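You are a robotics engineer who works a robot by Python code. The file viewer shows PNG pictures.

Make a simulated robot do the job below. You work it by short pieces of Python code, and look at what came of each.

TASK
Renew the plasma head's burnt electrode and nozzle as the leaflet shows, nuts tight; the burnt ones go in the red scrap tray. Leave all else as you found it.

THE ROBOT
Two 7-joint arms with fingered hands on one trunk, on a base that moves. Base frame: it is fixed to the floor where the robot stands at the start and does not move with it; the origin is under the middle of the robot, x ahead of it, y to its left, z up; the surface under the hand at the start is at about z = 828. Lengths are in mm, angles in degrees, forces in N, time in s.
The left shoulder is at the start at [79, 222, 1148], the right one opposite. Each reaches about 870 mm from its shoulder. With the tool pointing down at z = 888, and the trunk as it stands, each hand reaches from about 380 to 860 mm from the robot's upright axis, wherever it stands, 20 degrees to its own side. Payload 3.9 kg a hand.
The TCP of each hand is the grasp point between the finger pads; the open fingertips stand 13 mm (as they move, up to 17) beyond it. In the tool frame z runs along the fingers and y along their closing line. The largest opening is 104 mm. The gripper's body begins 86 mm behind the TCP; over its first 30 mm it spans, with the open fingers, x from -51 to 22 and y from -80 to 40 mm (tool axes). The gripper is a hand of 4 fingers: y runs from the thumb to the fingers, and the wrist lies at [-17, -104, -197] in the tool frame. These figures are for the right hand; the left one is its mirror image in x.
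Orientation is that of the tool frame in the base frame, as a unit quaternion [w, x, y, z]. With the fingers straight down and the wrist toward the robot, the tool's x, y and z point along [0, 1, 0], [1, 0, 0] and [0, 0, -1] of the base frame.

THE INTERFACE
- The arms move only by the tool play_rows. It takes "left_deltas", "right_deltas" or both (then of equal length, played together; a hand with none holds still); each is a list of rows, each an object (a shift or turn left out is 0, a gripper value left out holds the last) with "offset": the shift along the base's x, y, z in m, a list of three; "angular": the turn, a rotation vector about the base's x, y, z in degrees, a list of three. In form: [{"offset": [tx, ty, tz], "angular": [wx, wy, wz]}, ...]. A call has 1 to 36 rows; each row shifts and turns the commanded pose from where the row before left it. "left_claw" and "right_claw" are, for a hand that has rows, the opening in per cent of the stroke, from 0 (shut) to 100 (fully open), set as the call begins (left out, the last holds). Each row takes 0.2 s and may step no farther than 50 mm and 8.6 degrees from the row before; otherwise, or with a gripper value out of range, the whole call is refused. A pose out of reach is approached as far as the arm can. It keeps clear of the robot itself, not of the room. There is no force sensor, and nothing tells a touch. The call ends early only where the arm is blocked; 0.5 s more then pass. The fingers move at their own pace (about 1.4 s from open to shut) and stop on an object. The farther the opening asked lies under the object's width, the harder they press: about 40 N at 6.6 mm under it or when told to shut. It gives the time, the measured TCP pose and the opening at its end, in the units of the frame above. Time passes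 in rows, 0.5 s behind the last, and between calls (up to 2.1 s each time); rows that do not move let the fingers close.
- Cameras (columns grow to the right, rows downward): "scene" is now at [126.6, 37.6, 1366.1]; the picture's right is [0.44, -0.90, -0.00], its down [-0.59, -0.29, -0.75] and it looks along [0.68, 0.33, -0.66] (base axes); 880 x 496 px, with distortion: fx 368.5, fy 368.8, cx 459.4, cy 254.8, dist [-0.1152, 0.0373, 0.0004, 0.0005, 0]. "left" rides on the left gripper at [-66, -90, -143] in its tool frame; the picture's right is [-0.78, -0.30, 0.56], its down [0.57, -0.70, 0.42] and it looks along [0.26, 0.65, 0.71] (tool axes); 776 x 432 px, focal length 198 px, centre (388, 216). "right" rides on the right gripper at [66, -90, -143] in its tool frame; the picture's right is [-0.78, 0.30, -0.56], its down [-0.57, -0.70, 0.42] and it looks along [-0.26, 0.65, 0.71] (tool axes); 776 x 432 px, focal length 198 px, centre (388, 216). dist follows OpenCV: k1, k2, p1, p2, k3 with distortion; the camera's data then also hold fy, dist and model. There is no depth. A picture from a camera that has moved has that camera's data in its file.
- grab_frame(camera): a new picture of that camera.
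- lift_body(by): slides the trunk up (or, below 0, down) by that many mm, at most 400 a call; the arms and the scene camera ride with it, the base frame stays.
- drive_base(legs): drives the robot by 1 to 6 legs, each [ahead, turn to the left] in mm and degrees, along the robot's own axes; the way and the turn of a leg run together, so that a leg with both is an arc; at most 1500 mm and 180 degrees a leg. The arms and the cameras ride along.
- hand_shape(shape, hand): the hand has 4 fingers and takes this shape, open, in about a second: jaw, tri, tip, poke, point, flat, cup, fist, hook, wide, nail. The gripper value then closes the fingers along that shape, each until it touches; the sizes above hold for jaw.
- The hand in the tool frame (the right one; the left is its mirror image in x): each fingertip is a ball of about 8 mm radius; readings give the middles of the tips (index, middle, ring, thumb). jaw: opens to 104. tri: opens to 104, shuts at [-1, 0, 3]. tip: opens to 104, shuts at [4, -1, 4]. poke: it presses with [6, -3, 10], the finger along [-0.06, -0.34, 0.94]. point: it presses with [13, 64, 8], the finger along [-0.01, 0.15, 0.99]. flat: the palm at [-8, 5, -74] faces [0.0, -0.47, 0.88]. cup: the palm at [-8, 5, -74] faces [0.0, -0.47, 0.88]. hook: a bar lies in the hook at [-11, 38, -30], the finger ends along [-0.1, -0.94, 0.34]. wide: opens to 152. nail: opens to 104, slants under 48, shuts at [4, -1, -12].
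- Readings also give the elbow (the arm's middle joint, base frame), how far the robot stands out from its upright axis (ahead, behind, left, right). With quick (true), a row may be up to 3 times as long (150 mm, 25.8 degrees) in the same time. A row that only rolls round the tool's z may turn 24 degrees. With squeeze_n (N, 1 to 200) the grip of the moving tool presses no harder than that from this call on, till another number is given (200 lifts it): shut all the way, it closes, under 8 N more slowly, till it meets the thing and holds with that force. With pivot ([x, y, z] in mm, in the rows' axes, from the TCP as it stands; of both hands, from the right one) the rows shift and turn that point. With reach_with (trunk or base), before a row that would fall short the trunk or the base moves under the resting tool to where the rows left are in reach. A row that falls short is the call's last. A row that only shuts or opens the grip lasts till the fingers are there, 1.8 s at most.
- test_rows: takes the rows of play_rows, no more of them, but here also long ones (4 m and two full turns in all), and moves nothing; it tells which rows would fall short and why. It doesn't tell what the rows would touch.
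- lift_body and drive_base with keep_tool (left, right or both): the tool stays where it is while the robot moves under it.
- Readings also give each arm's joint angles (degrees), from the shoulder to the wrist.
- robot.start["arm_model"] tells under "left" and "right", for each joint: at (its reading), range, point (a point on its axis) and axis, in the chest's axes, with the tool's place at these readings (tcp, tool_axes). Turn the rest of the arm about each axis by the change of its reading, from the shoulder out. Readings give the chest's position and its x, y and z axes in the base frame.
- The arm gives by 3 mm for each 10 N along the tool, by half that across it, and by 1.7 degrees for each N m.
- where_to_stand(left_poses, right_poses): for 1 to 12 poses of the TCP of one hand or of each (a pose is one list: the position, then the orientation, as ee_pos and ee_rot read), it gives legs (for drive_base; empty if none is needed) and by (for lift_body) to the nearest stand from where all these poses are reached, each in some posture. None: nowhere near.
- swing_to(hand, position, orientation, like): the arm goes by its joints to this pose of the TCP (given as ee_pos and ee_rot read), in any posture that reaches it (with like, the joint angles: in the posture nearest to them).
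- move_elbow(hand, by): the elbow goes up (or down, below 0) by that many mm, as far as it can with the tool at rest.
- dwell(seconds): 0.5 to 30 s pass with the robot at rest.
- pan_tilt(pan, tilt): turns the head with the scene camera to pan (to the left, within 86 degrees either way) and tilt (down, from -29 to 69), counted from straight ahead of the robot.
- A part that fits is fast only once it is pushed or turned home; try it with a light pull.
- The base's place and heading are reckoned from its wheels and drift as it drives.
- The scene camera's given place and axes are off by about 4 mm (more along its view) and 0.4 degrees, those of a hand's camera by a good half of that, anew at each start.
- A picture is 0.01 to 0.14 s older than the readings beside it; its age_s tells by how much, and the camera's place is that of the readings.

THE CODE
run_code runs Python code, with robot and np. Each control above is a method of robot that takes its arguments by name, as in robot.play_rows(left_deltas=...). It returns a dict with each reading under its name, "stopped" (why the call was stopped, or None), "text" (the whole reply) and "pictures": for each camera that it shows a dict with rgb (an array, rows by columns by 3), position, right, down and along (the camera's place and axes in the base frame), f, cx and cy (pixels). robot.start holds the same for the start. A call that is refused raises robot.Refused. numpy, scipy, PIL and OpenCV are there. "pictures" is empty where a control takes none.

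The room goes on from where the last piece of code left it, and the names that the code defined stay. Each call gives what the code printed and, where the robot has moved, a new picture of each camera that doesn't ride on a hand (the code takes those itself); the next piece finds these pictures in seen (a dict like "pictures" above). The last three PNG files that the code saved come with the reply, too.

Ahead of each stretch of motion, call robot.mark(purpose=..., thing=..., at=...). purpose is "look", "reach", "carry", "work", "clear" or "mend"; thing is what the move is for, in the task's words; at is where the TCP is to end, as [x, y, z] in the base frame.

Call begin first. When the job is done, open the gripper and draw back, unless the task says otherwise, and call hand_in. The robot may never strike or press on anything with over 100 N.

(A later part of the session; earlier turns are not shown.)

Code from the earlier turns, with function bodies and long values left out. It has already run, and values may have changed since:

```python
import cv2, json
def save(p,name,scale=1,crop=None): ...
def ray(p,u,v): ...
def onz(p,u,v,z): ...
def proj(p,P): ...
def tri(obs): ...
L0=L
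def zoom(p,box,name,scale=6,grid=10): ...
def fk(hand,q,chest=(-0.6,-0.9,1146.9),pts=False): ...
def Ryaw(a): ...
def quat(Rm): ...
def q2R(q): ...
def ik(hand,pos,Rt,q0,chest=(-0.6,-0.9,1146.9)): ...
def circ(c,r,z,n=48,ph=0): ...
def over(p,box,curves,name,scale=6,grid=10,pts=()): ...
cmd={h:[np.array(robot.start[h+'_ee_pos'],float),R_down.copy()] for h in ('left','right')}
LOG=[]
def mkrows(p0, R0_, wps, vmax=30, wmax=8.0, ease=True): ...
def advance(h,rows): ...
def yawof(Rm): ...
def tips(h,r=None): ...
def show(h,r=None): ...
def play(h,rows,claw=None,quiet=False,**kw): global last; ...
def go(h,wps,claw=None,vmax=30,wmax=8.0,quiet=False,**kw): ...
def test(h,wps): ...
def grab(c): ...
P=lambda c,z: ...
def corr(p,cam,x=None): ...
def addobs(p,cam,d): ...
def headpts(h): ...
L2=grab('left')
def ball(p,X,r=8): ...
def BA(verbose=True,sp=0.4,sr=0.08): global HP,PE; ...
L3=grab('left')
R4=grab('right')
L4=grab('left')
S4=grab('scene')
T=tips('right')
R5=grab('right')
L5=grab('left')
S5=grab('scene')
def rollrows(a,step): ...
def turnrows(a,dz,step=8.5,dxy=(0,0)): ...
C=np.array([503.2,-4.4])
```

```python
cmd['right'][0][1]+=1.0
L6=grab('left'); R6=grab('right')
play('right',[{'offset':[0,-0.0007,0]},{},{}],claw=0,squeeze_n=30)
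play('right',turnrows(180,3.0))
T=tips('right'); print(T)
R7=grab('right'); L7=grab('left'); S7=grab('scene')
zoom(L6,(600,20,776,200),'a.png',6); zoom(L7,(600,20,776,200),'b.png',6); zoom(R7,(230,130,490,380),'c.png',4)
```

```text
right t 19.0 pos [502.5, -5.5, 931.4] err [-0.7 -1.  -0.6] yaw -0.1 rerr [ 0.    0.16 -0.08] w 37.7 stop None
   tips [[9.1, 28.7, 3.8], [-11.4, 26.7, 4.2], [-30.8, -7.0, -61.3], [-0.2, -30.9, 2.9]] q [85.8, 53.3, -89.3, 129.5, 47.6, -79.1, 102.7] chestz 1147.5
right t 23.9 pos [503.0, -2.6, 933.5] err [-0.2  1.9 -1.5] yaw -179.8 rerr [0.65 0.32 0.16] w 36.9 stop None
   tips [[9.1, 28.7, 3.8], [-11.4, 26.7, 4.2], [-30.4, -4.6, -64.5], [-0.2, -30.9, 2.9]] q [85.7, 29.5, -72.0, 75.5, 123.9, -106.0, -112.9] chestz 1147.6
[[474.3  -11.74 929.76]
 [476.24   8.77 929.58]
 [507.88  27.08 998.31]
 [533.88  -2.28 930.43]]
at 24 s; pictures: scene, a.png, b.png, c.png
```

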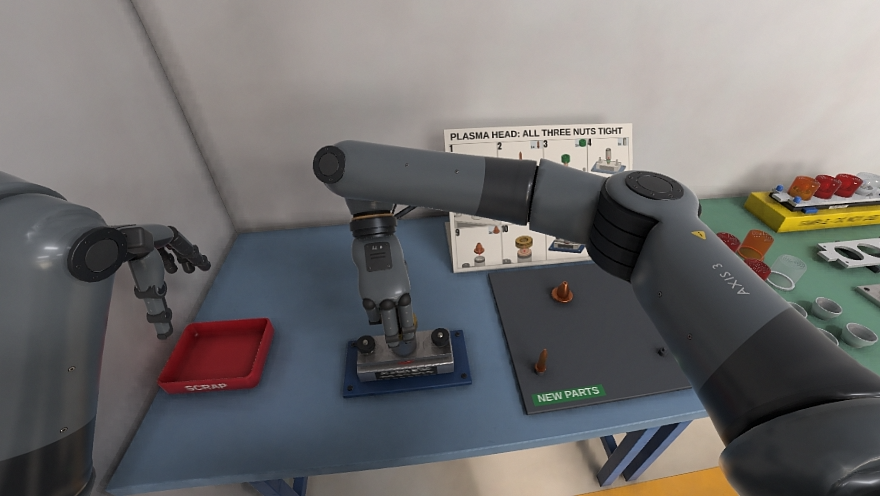

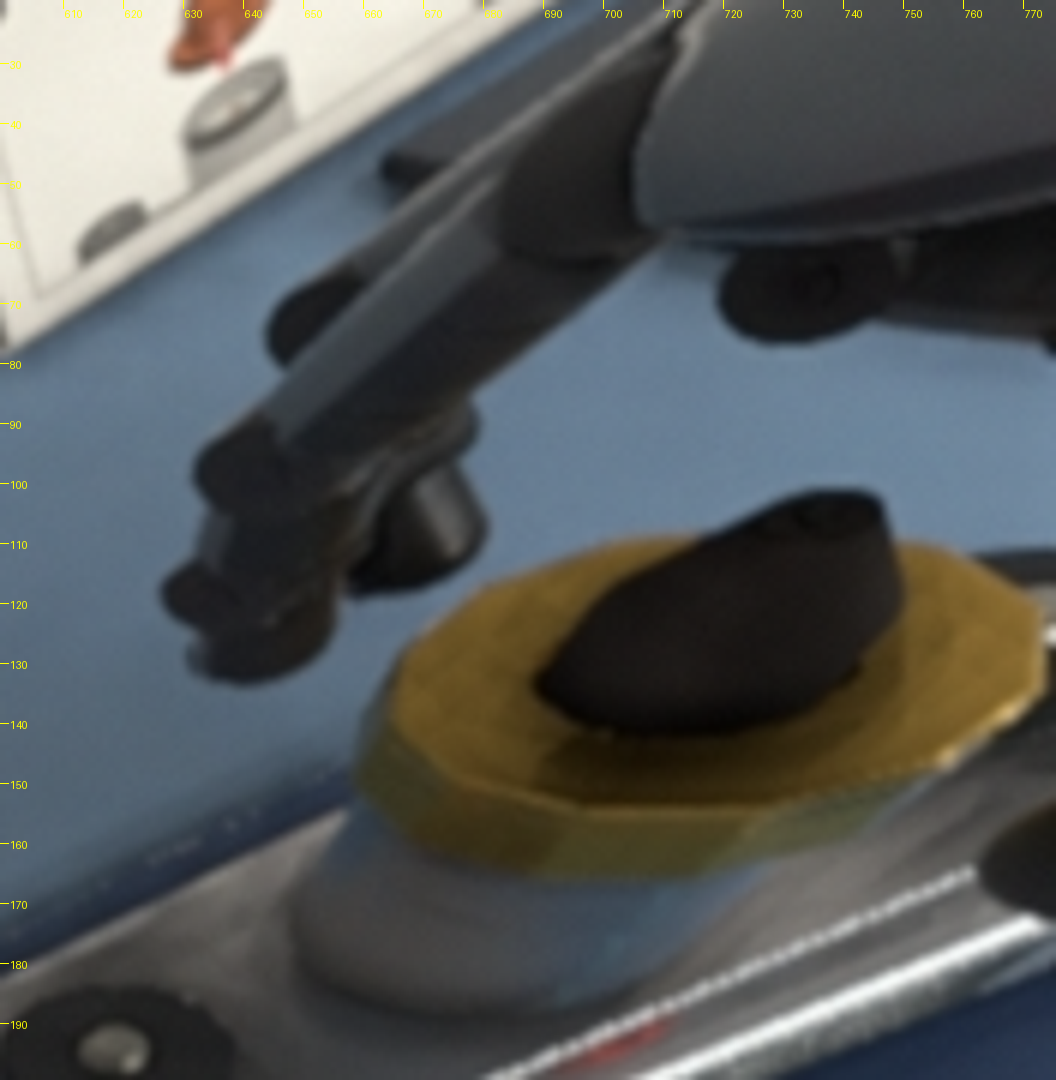

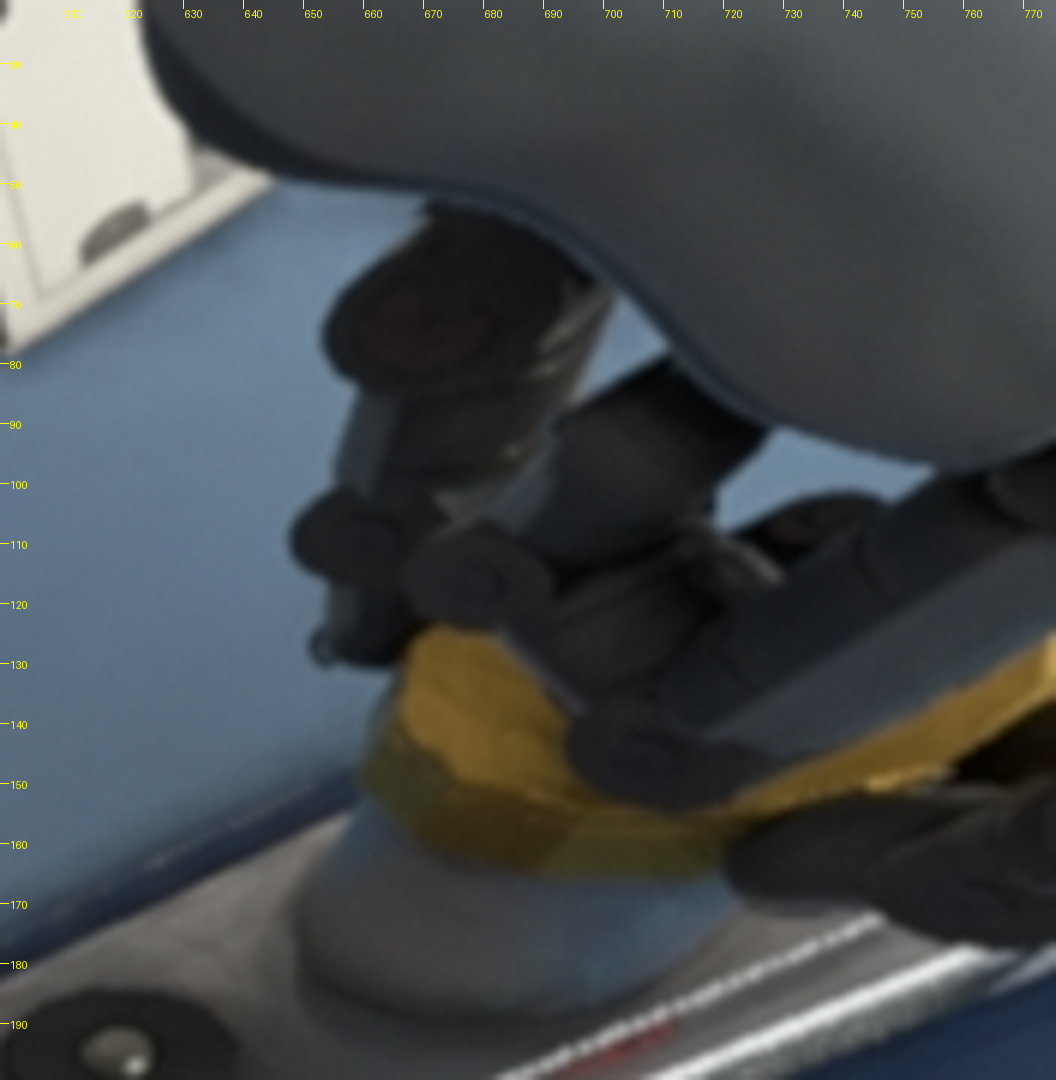

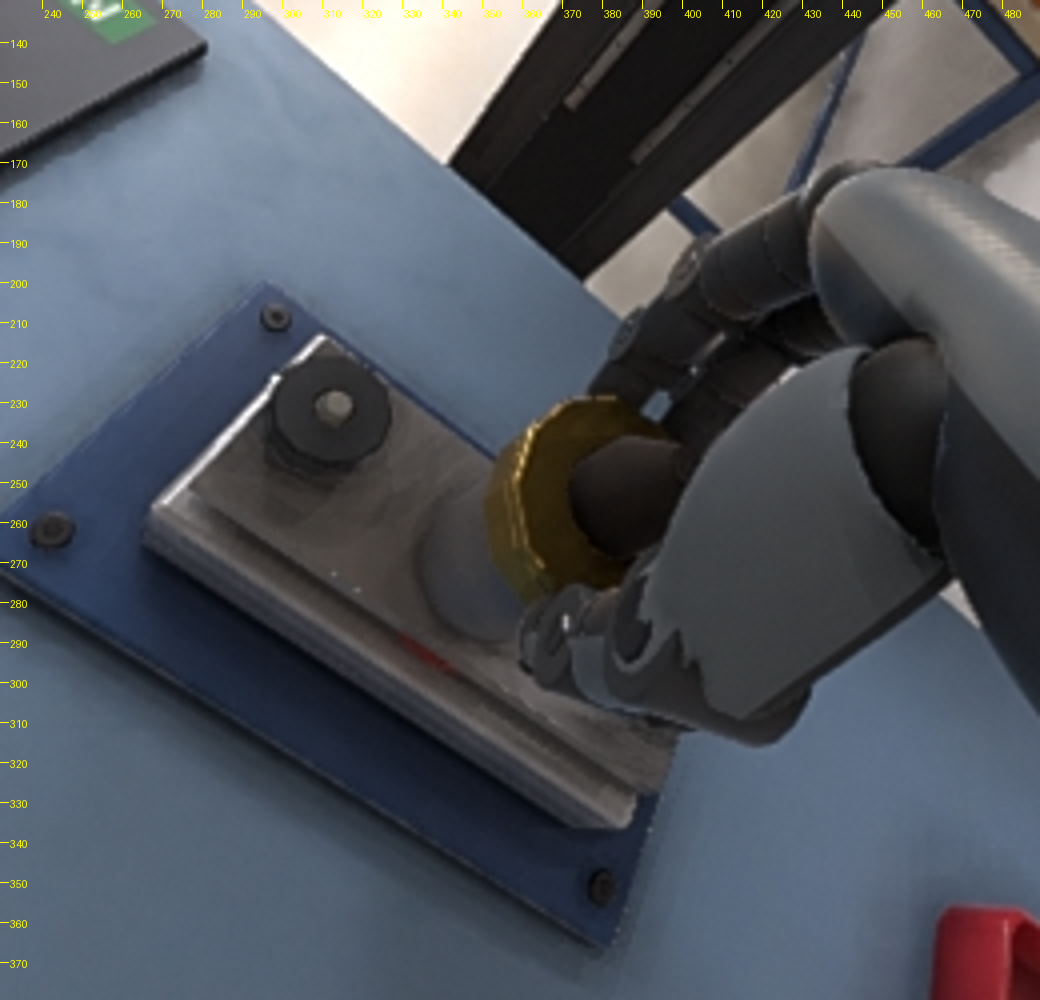

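```python
play('right',[{'offset':[0,0,0.003]}])
L8=grab('left'); R8=grab('right')
zoom(L8,(600,20,776,200),'a.png',6); zoom(R8,(230,130,490,380),'b.png',4)
```

```text
right t 24.4 pos [503.0, -2.5, 933.8] err [-0.2  2.  -4.2] yaw -179.7 rerr [0.65 0.49 0.32] w 36.8 stop None
   tips [[9.1, 28.7, 3.8], [-11.4, 26.7, 4.2], [-30.4, -4.6, -64.5], [0.9, -30.9, 3.3]] q [85.8, 29.5, -72.0, 75.6, 123.9, -106.1, -112.8] chestz 1147.5
at 24 s; pictures: scene, a.png, b.png
```

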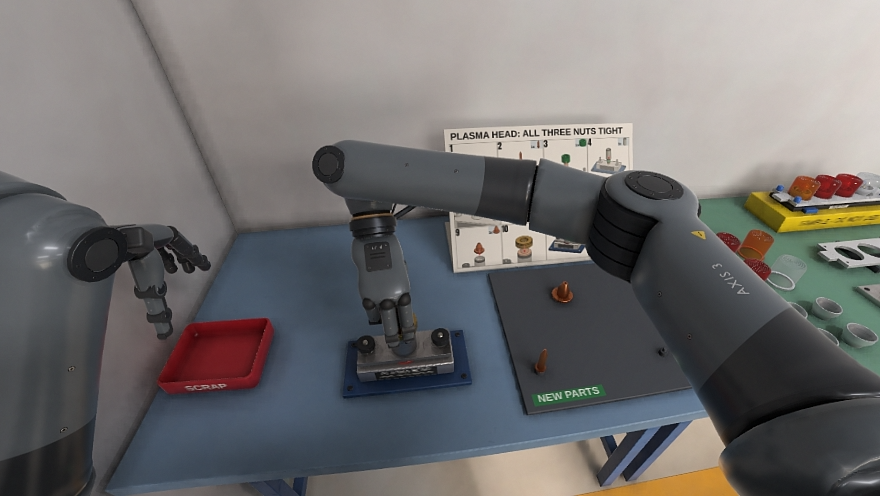

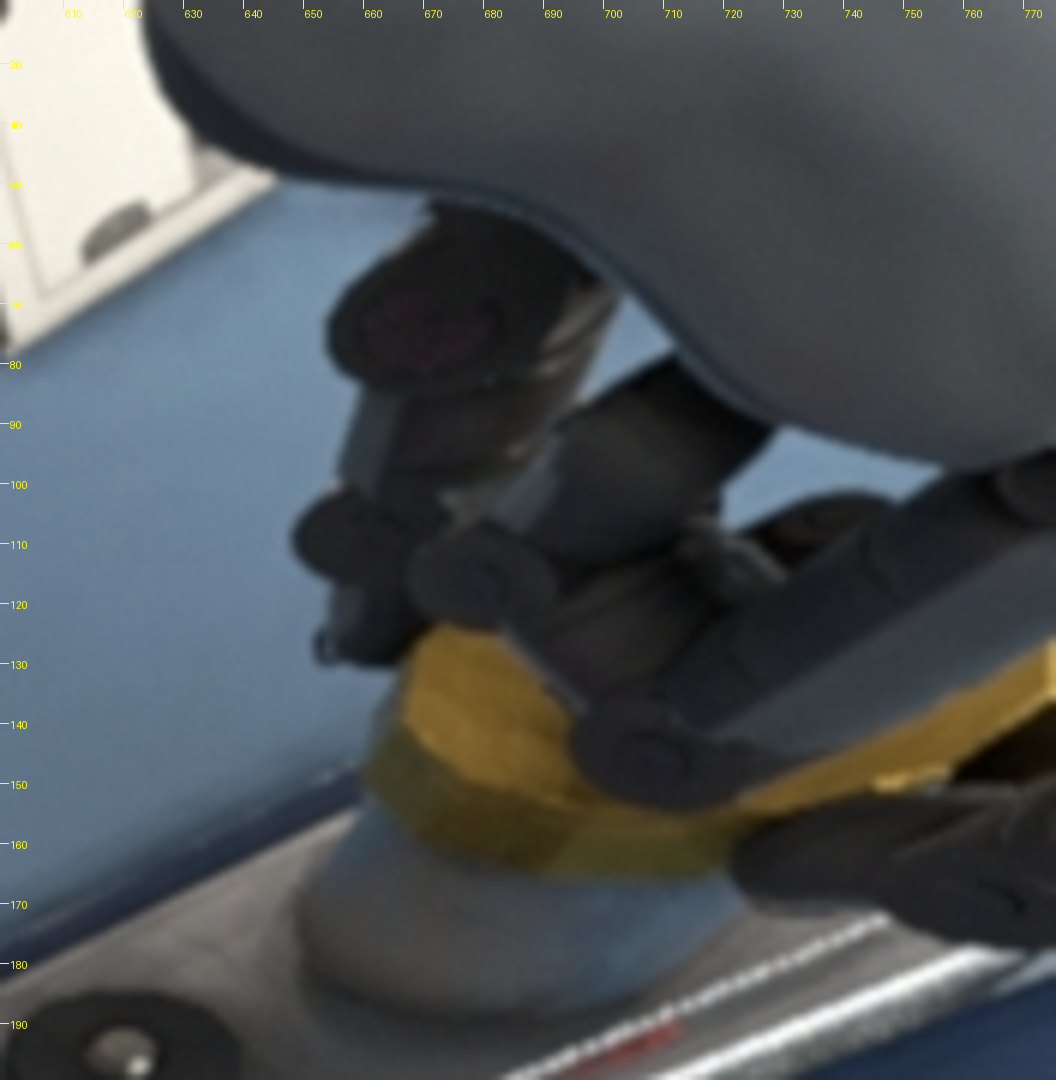

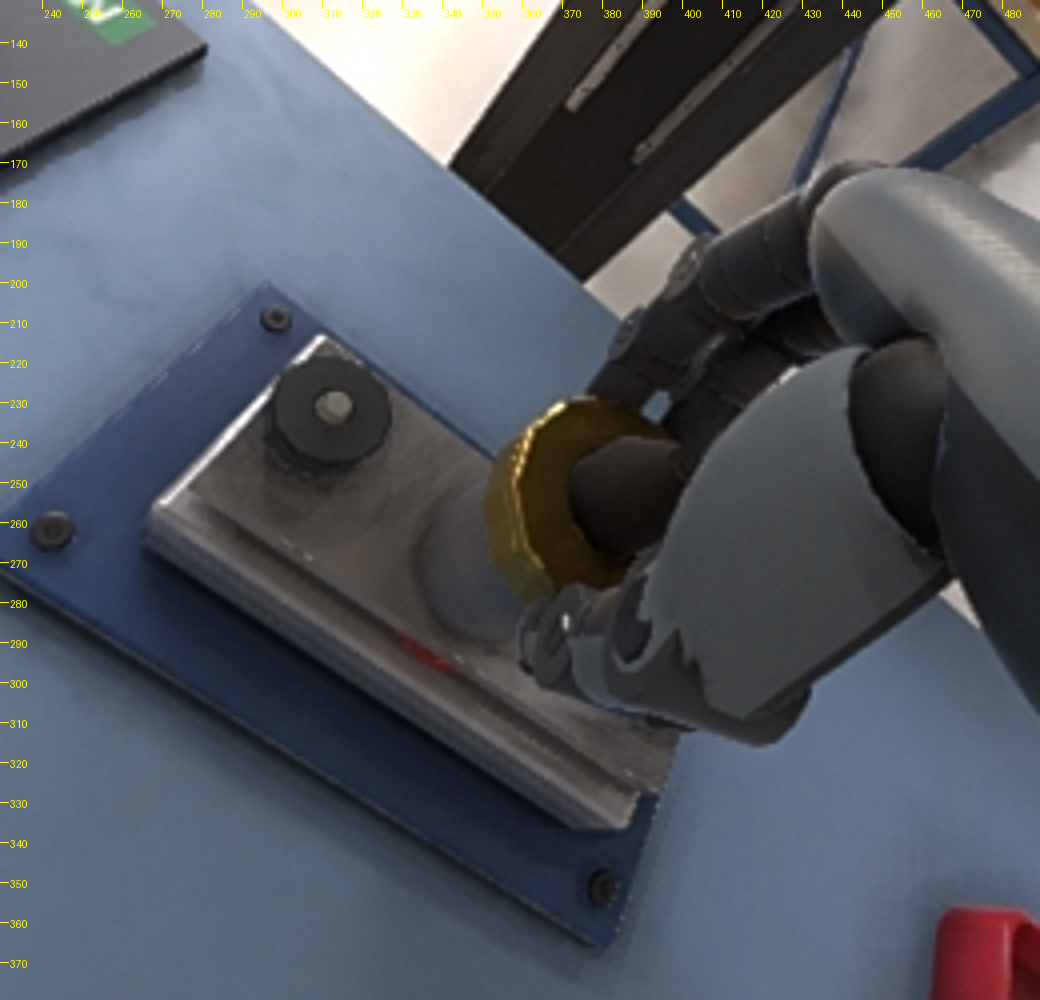

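```python
play('right',[{'offset':[0,0,-0.005]}],quiet=True)
play('right',[{},{}]+rollrows(-180,15),claw=63)
play('right',[{},{},{}],claw=0)
play('right',turnrows(180,5.0))
L9=grab('left'); R9=grab('right')
zoom(L9,(600,20,776,200),'a.png',6); zoom(R9,(230,130,490,380),'b.png',4)
```

```text
right t 29.2 pos [504.4, -4.9, 931.2] err [ 1.2 -0.4 -1.8] yaw -0.2 rerr [ 0.08 -0.24 -0.24] w 66.3 stop None
   tips [[10.8, 40.8, 4.4], [-11.0, 41.4, 3.6], [-30.7, -7.9, -54.1], [-0.3, -42.0, 2.9]] q [89.1, 53.8, -92.0, 129.9, 48.5, -77.4, 104.6] chestz 1144.1
right t 31.2 pos [504.2, -5.3, 930.7] err [ 1.  -0.8 -2.3] yaw -0.0 rerr [ 0.08 -0.24  0.  ] w 37.3 stop None
   tips [[9.1, 28.8, 3.7], [-10.9, 26.7, 4.8], [-29.8, -7.1, -61.9], [-0.6, -31.5, 3.0]] q [89.2, 53.7, -92.1, 129.8, 48.7, -77.3, 104.4] chestz 1144.1
right t 36.1 pos [503.0, -1.5, 933.3] err [-0.2  3.  -4.7] yaw -179.8 rerr [0.08 0.24 0.16] w 35.6 stop None
   tips [[9.1, 28.8, 3.7], [-10.9, 26.7, 4.8], [-29.2, -4.3, -63.7], [0.4, -29.4, 3.3]] q [87.6, 29.9, -74.4, 75.6, 125.7, -105.0, -113.3] chestz 1146.5
at 36 s; pictures: scene, a.png, b.png
```

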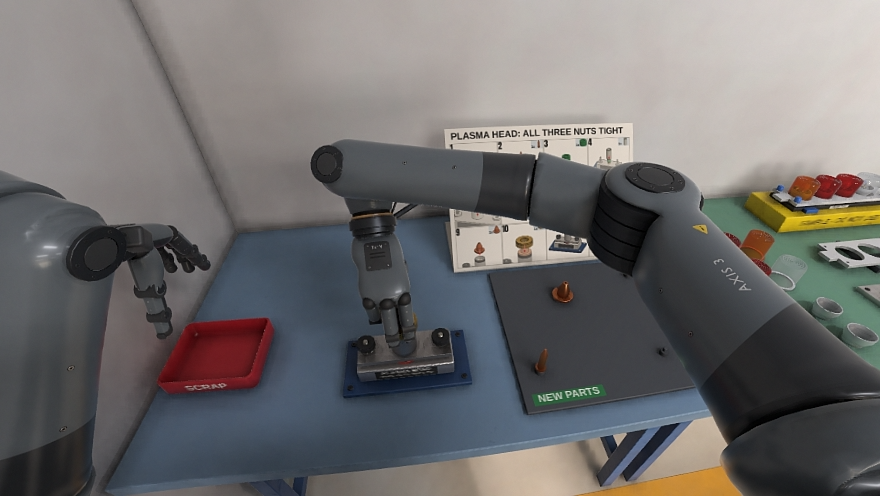

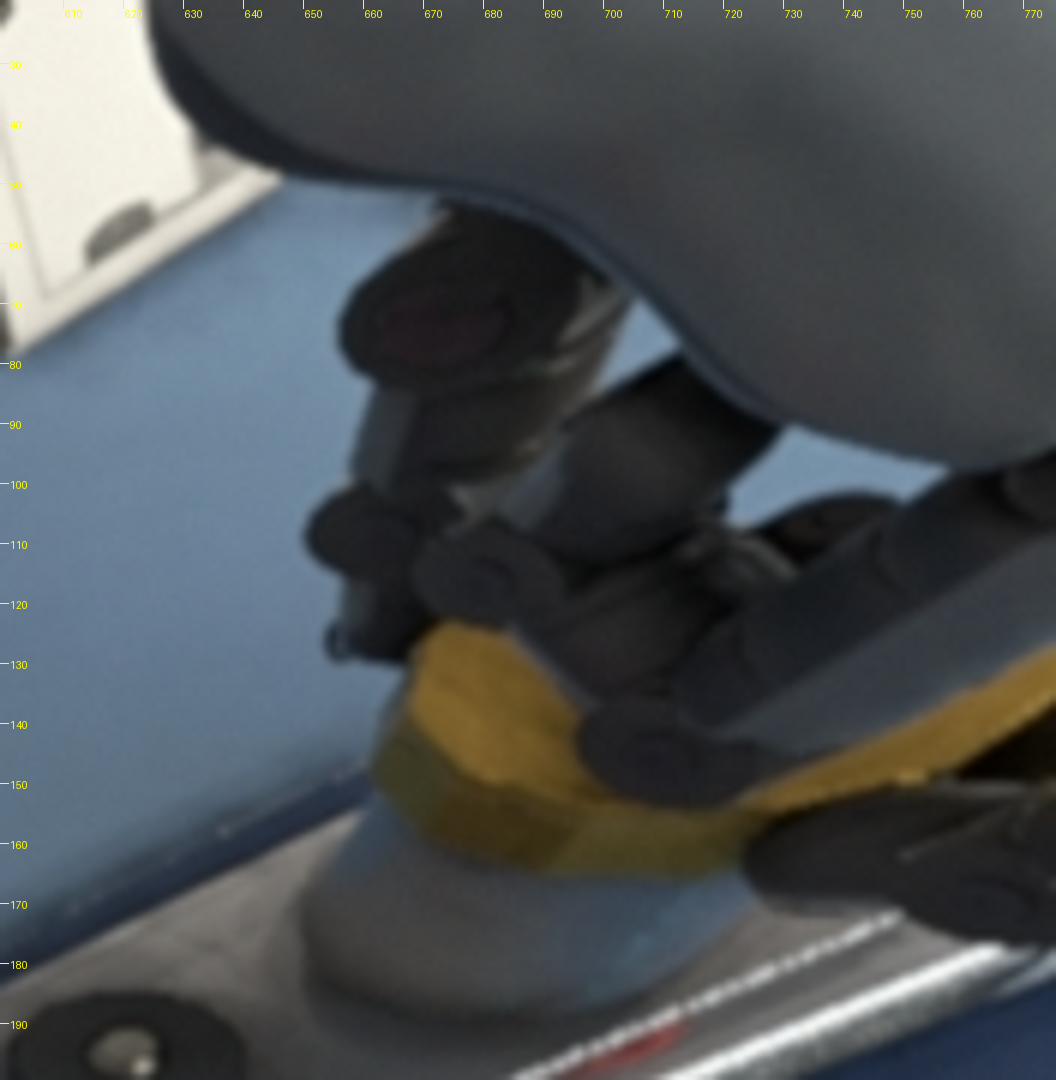

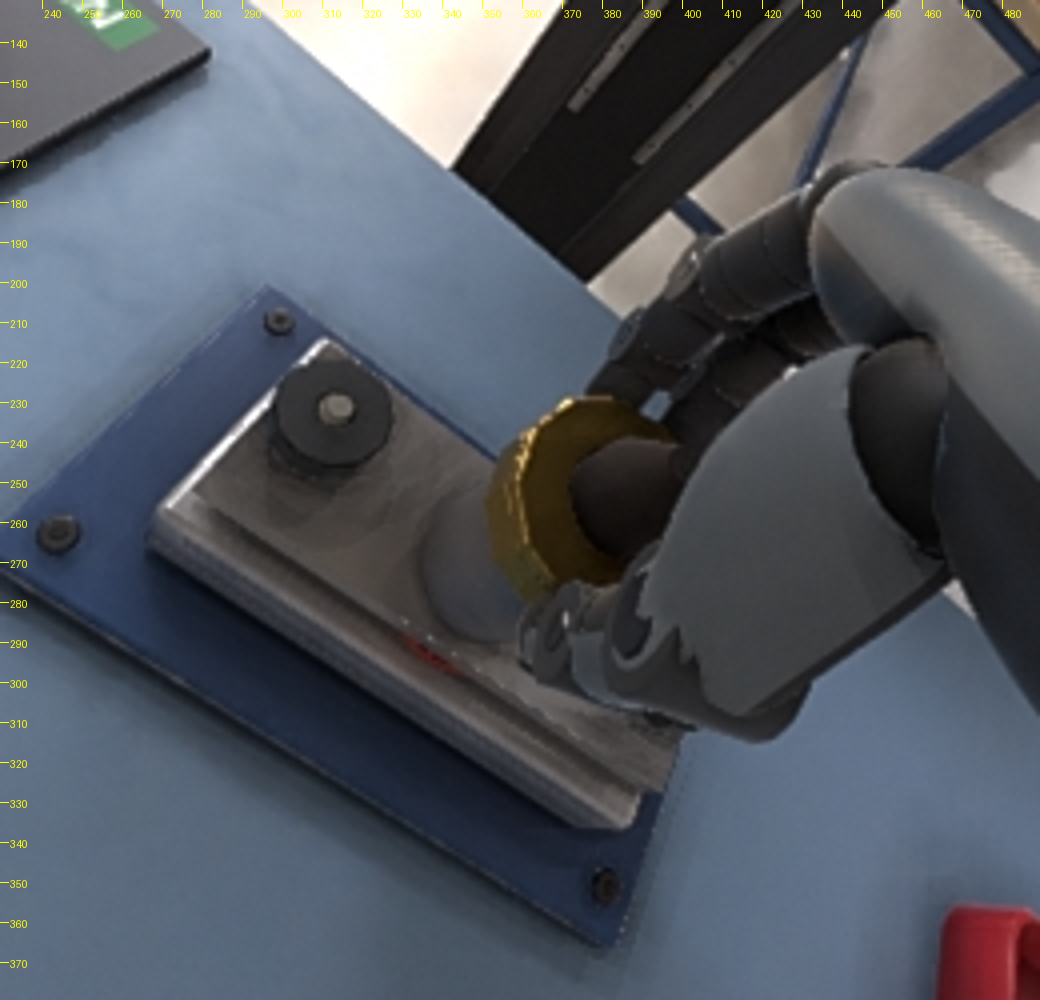

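```python
for l in LOG: print(l['t'],l['robot x, y, heading'],l['chest position'],l['left_ee_pos'],l['left_ee_rot'],l['right_ee_pos'])
def shift(a,b,box):
    x0,y0,x1,y1=box
    A=cv2.cvtColor(a['rgb'],cv2.COLOR_RGB2GRAY).astype(np.float32); B=cv2.cvtColor(b['rgb'],cv2.COLOR_RGB2GRAY).astype(np.float32)
    W=np.array([[1,0,x0],[0,1,y0]],np.float32)
    cc,W=cv2.findTransformECC(A[y0:y1,x0:x1],B,W,cv2.MOTION_TRANSLATION,(3,100,1e-5),None,1)
    return np.array([W[0,2]-x0,W[1,2]-y0]),round(cc,3)
for n,p in dict(L2=L2,L3=L3,L5=L5,L6=L6,L7=L7,L8=L8,L9=L9).items():
    print(n,shift(L0,p,(590,245,625,275)),shift(L0,p,(600,180,640,215)),shift(L0,p,(654,148,700,172)),shift(L0,p,(430,220,480,300)))
```

```text
4.6 [4.0, -0.5, 0.2] [-0.6, -0.5, 1146.4] [517.2, 275.7, 1036.0] [0.0, 0.707, 0.707, 0.0] [506.4, -1.0, 990.1]
5.9 [4.0, -0.5, 0.2] [-0.6, -0.7, 1146.5] [517.4, 275.3, 1036.2] [0.0, 0.707, 0.707, 0.0] [504.0, -1.5, 929.1]
6.6 [4.0, -0.5, 0.2] [-0.7, -1.0, 1146.5] [517.3, 275.2, 1036.3] [0.0, 0.707, 0.707, 0.0] [502.9, -4.6, 931.0]
8.2 [4.0, -0.5, 0.2] [-0.4, -0.8, 1146.5] [517.5, 275.3, 1036.2] [0.0, 0.707, 0.707, 0.0] [503.1, -4.5, 930.5]
11.0 [4.0, -0.5, 0.2] [1.7, -0.7, 1144.8] [518.0, 275.7, 1036.1] [0.0, 0.707, 0.707, -0.001] [504.3, -3.6, 931.1]
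13.8 [4.0, -0.5, 0.2] [0.3, 0.2, 1147.4] [517.5, 275.4, 1036.2] [0.0, 0.707, 0.707, 0.0] [501.9, -3.8, 929.8]
17.0 [4.0, -0.5, 0.2] [-0.4, 1.0, 1147.4] [517.3, 276.3, 1035.7] [0.0, 0.707, 0.707, 0.0] [503.2, -3.7, 931.2]
19.0 [4.0, -0.5, 0.2] [-0.1, 0.6, 1147.5] [517.6, 275.9, 1035.9] [0.0, 0.707, 0.707, 0.0] [502.5, -5.5, 931.4]
23.9 [4.0, -0.5, 0.2] [0.9, 1.6, 1147.6] [517.9, 276.3, 1036.0] [0.0, 0.707, 0.707, 0.0] [503.0, -2.6, 933.5]
24.4 [4.0, -0.5, 0.2] [1.4, 1.7, 1147.5] [518.3, 276.3, 1035.7] [0.0, 0.707, 0.707, -0.001] [503.0, -2.5, 933.8]
24.9 [4.0, -0.5, 0.2] [0.5, 1.6, 1147.8] [517.5, 276.3, 1036.3] [0.001, 0.707, 0.707, -0.001] [502.9, -2.5, 933.2]
29.2 [4.0, -0.5, 0.2] [1.3, 0.6, 1144.1] [517.6, 276.0, 1036.3] [0.0, 0.707, 0.707, 0.0] [504.4, -4.9, 931.2]
31.2 [4.0, -0.5, 0.2] [1.0, 0.2, 1144.1] [516.9, 274.8, 1036.1] [0.0, 0.707, 0.707, 0.0] [504.2, -5.3, 930.7]
36.1 [4.0, -0.5, 0.2] [1.6, 0.9, 1146.5] [518.2, 275.7, 1036.2] [0.0, 0.707, 0.707, -0.001] [503.0, -1.5, 933.3]
L2 (array([0.22, 0.03], dtype=float32), 0.995) (array([-0.02, -0.45], dtype=float32), 0.922) (array([-0.31,  0.42], dtype=float32), 0.645) (array([-0.05, -0.18], dtype=float32), 0.958)
L3 (array([0.26, 0.05], dtype=float32), 0.995) (array([ 0.44, -0.41], dtype=float32), 0.939) (array([-0.25,  0.34], dtype=float32), 0.668) (array([-0.05, -0.14], dtype=float32), 0.953)
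L5 (array([1.09, 0.02], dtype=float32), 0.987) (array([ 0.99, -0.41], dtype=float32), 0.968) (array([ 0.65, -0.53], dtype=float32), 0.765) (array([ 0.52, -0.11], dtype=float32), 0.992)
L6 (array([ 0.68, -0.45], dtype=float32), 0.987) (array([ 0.6 , -1.36], dtype=float32), 0.925) (array([-0.52, -0.58], dtype=float32), 0.629) (array([ 0.08, -0.65], dtype=float32), 0.948)
L7 (array([ 1.36, -0.13], dtype=float32), 0.987) (array([ 1.31, -0.65], dtype=float32), 0.971) (array([ 1.84, -1.19], dtype=float32), 0.826) (array([ 0.48, -0.13], dtype=float32), 0.992)
L8 (array([1.63, 0.11], dtype=float32), 0.986) (array([ 1.79, -0.5 ], dtype=float32), 0.969) (array([ 2.45, -1.29], dtype=float32), 0.832) (array([0.58, 0.04], dtype=float32), 0.992)
L9 (array([2.15, 0.32], dtype=float32), 0.985) (array([ 2.35, -0.36], dtype=float32), 0.966) (array([ 3.44, -1.46], dtype=float32), 0.842) (array([0.77, 0.09], dtype=float32), 0.99)
at 36 s; pictures: none, as the robot has not moved
```

```python
test('right',[(cmd['right'][0],Ryaw(90)),(cmd['right'][0],Ryaw(0)),(cmd['right'][0],Ryaw(-30))])
play('right',[{'offset':[0,0,-0.0045]},{}]+rollrows(-210,15),claw=63)
play('right',[{},{},{}],claw=0)
play('right',turnrows(210,5.0))
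L10=grab('left'); R10=grab('right')
zoom(L10,(600,20,776,200),'a.png',6); zoom(R10,(230,130,490,380),'b.png',4)
```

```text
every row is in reach
right fingertips at the last pose, as now bent (base frame): [[533.0, -12.0, 932.0], [521.0, -28.0, 932.0], [485.0, -29.0, 1000.0], [478.0, 11.0, 933.0]]
right t 39.7 pos [503.5, -5.4, 931.7] err [ 0.3 -0.9 -1.8] yaw -29.8 rerr [ 0.07 -0.36  0.16] w 66.7 stop None
   tips [[11.2, 41.1, 4.4], [-11.3, 40.8, 3.9], [-29.7, -6.1, -53.8], [0.4, -41.2, 2.9]] q [91.6, 43.1, -90.5, 123.0, 60.1, -96.0, 130.5] chestz 1146.7
right t 41.7 pos [503.1, -5.3, 931.5] err [-0.1 -0.8 -2. ] yaw -30.4 rerr [ 0.06 -0.1  -0.41] w 37.8 stop None
   tips [[9.4, 28.5, 3.9], [-10.8, 27.0, 4.2], [-30.4, -7.5, -61.9], [-1.1, -30.7, 3.3]] q [91.6, 42.8, -90.5, 122.8, 60.5, -96.3, 130.8] chestz 1146.9
right t 47.2 pos [502.6, -2.0, 933.9] err [-0.6  2.5 -4.6] yaw -179.8 rerr [0.32 0.32 0.16] w 36.4 stop None
   tips [[9.4, 28.5, 3.9], [-10.8, 27.0, 4.2], [-29.7, -4.2, -65.0], [0.5, -30.1, 3.1]] q [87.5, 29.8, -73.9, 75.3, 125.7, -105.3, -113.4] chestz 1144.7
at 47 s; pictures: scene, a.png, b.png
```

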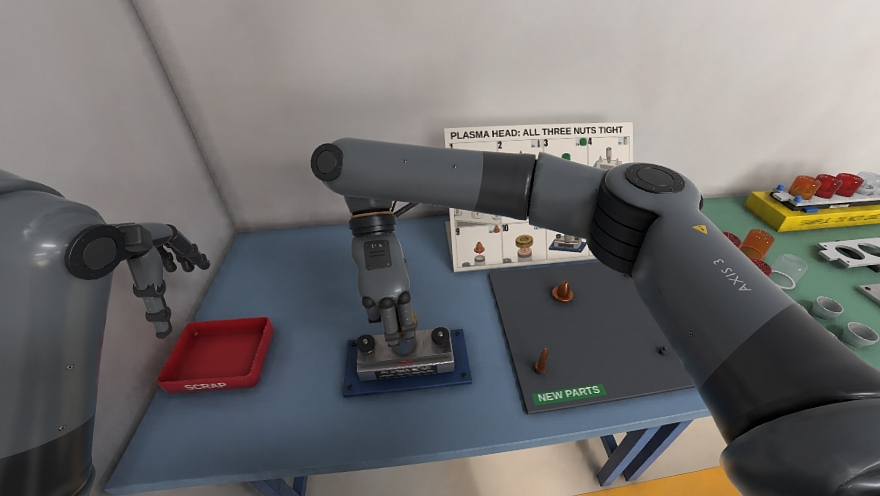

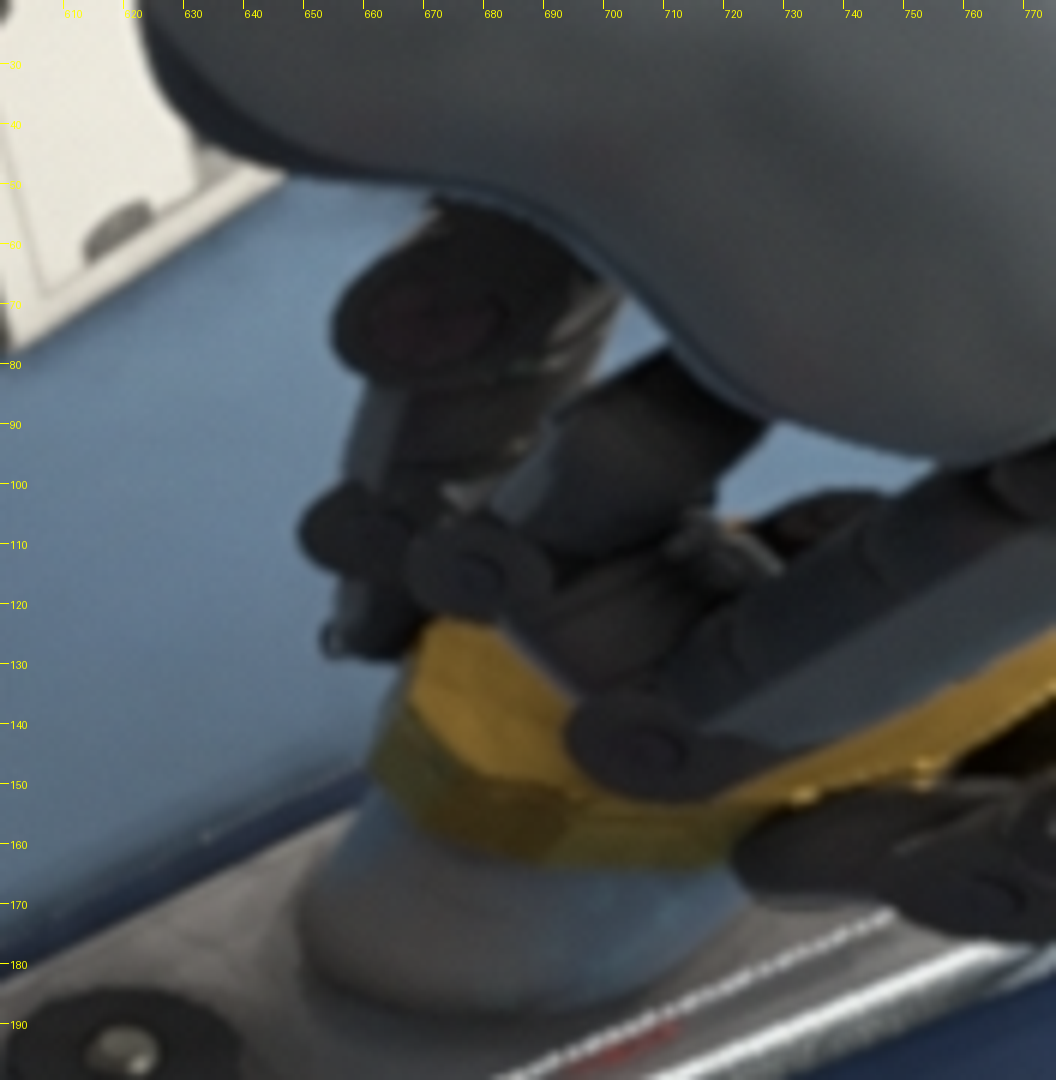

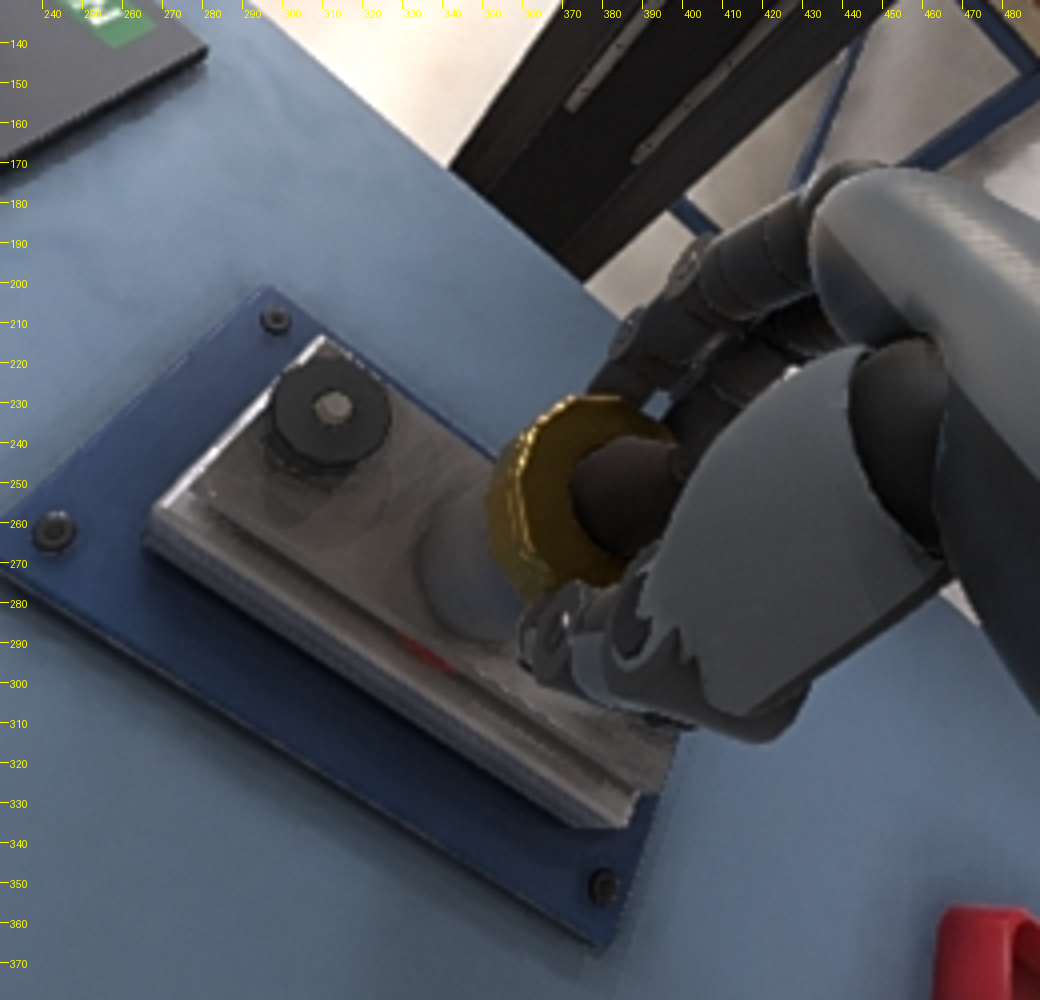

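```python
play('right',[{'offset':[0,0,-0.004]},{}]+rollrows(-210,15),claw=63,quiet=True)
play('right',[{},{},{}],claw=0)
play('right',turnrows(210,5.0))
L11=grab('left'); R11=grab('right')
zoom(L11,(600,20,776,200),'a.png',6); zoom(R11,(230,130,490,380),'b.png',4)
```

```text
right t 53.0 pos [502.5, -4.7, 932.8] err [-0.7 -0.2 -1.7] yaw -30.1 rerr [ 0.06 -0.1  -0.1 ] w 38.2 stop None
   tips [[9.3, 28.5, 4.5], [-11.3, 26.2, 2.8], [-30.1, -5.9, -62.1], [-1.5, -30.1, 2.7]] q [93.6, 43.1, -92.0, 123.0, 61.6, -94.8, 131.3] chestz 1146.7
right t 58.4 pos [503.4, -2.6, 934.6] err [ 0.2  1.9 -4.9] yaw 179.8 rerr [ 0.16  0.16 -0.16] w 36.4 stop None
   tips [[9.3, 28.5, 4.5], [-11.5, 27.3, 4.0], [-29.7, -4.8, -64.1], [-1.5, -30.1, 2.7]] q [87.7, 29.8, -74.7, 75.4, 125.8, -104.7, -113.4] chestz 1147.9
at 58 s; pictures: scene, a.png, b.png
```

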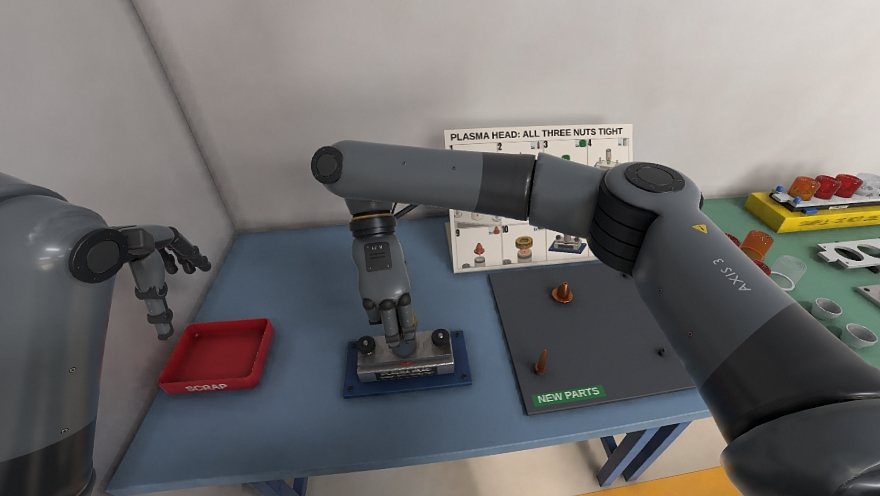

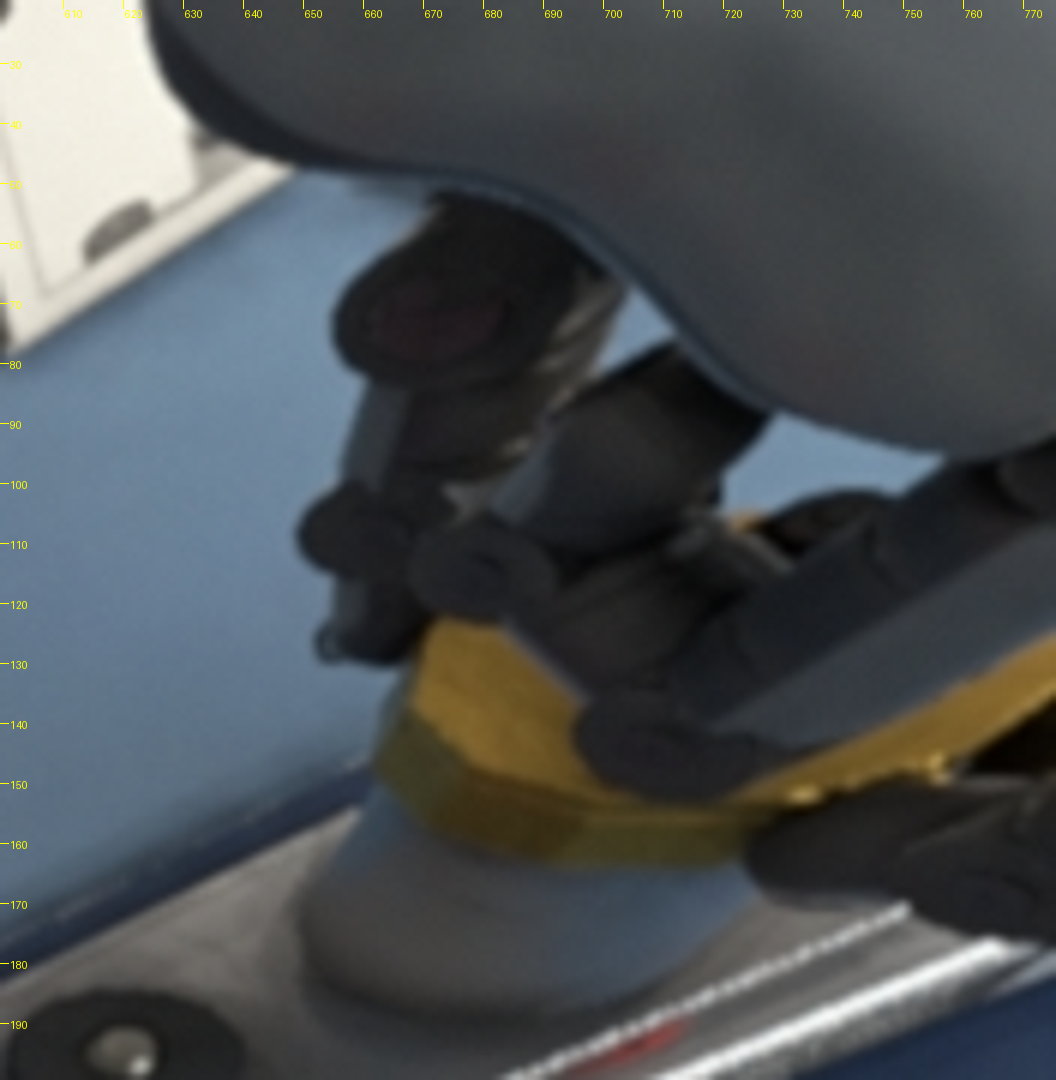

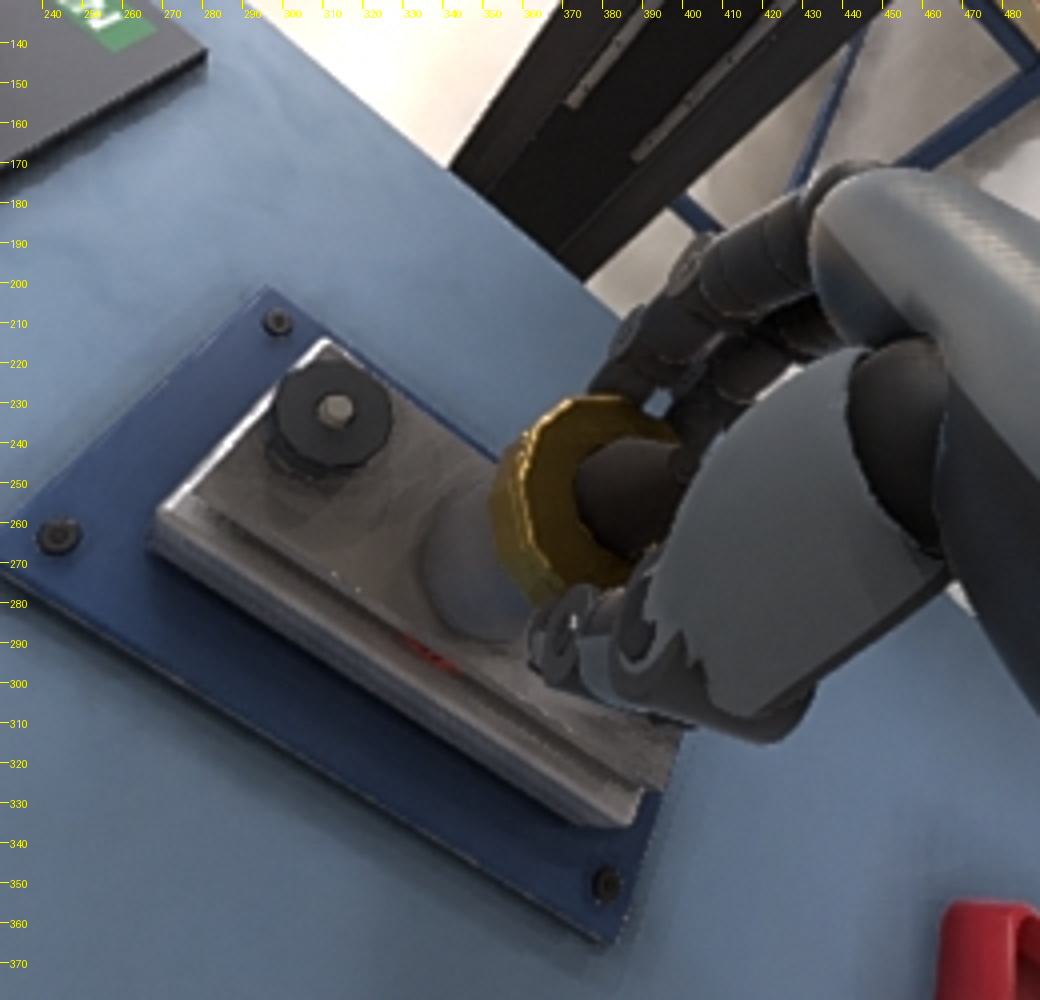

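```python
play('right',[{'offset':[0,0,-0.004]},{}]+rollrows(-210,15),claw=63,quiet=True)
play('right',[{},{},{}],claw=0)
play('right',turnrows(210,5.0))
L12=grab('left'); R12=grab('right')
zoom(L12,(600,20,776,200),'a.png',6); zoom(R12,(230,130,490,380),'b.png',4)
```

```text
right t 64.0 pos [502.9, -4.8, 933.9] err [-0.3 -0.3 -1.6] yaw -30.0 rerr [-0.14 -0.21  0.  ] w 37.3 stop None
   tips [[8.8, 27.3, 3.9], [-11.1, 26.6, 3.6], [-29.4, -7.1, -62.2], [-0.9, -30.8, 3.1]] q [95.5, 43.1, -93.6, 123.1, 62.6, -93.4, 131.9] chestz 1148.5
right t 69.4 pos [503.1, -5.0, 937.4] err [-0.1 -0.5 -3.1] yaw -179.8 rerr [0.16 0.32 0.16] w 35.7 stop None
   tips [[8.6, 29.2, 4.2], [-11.1, 26.6, 3.6], [-30.6, -4.2, -64.6], [1.4, -29.6, 3.1]] q [88.8, 30.0, -75.4, 74.9, 126.9, -105.0, -113.8] chestz 1145.2
at 69 s; pictures: scene, a.png, b.png
```

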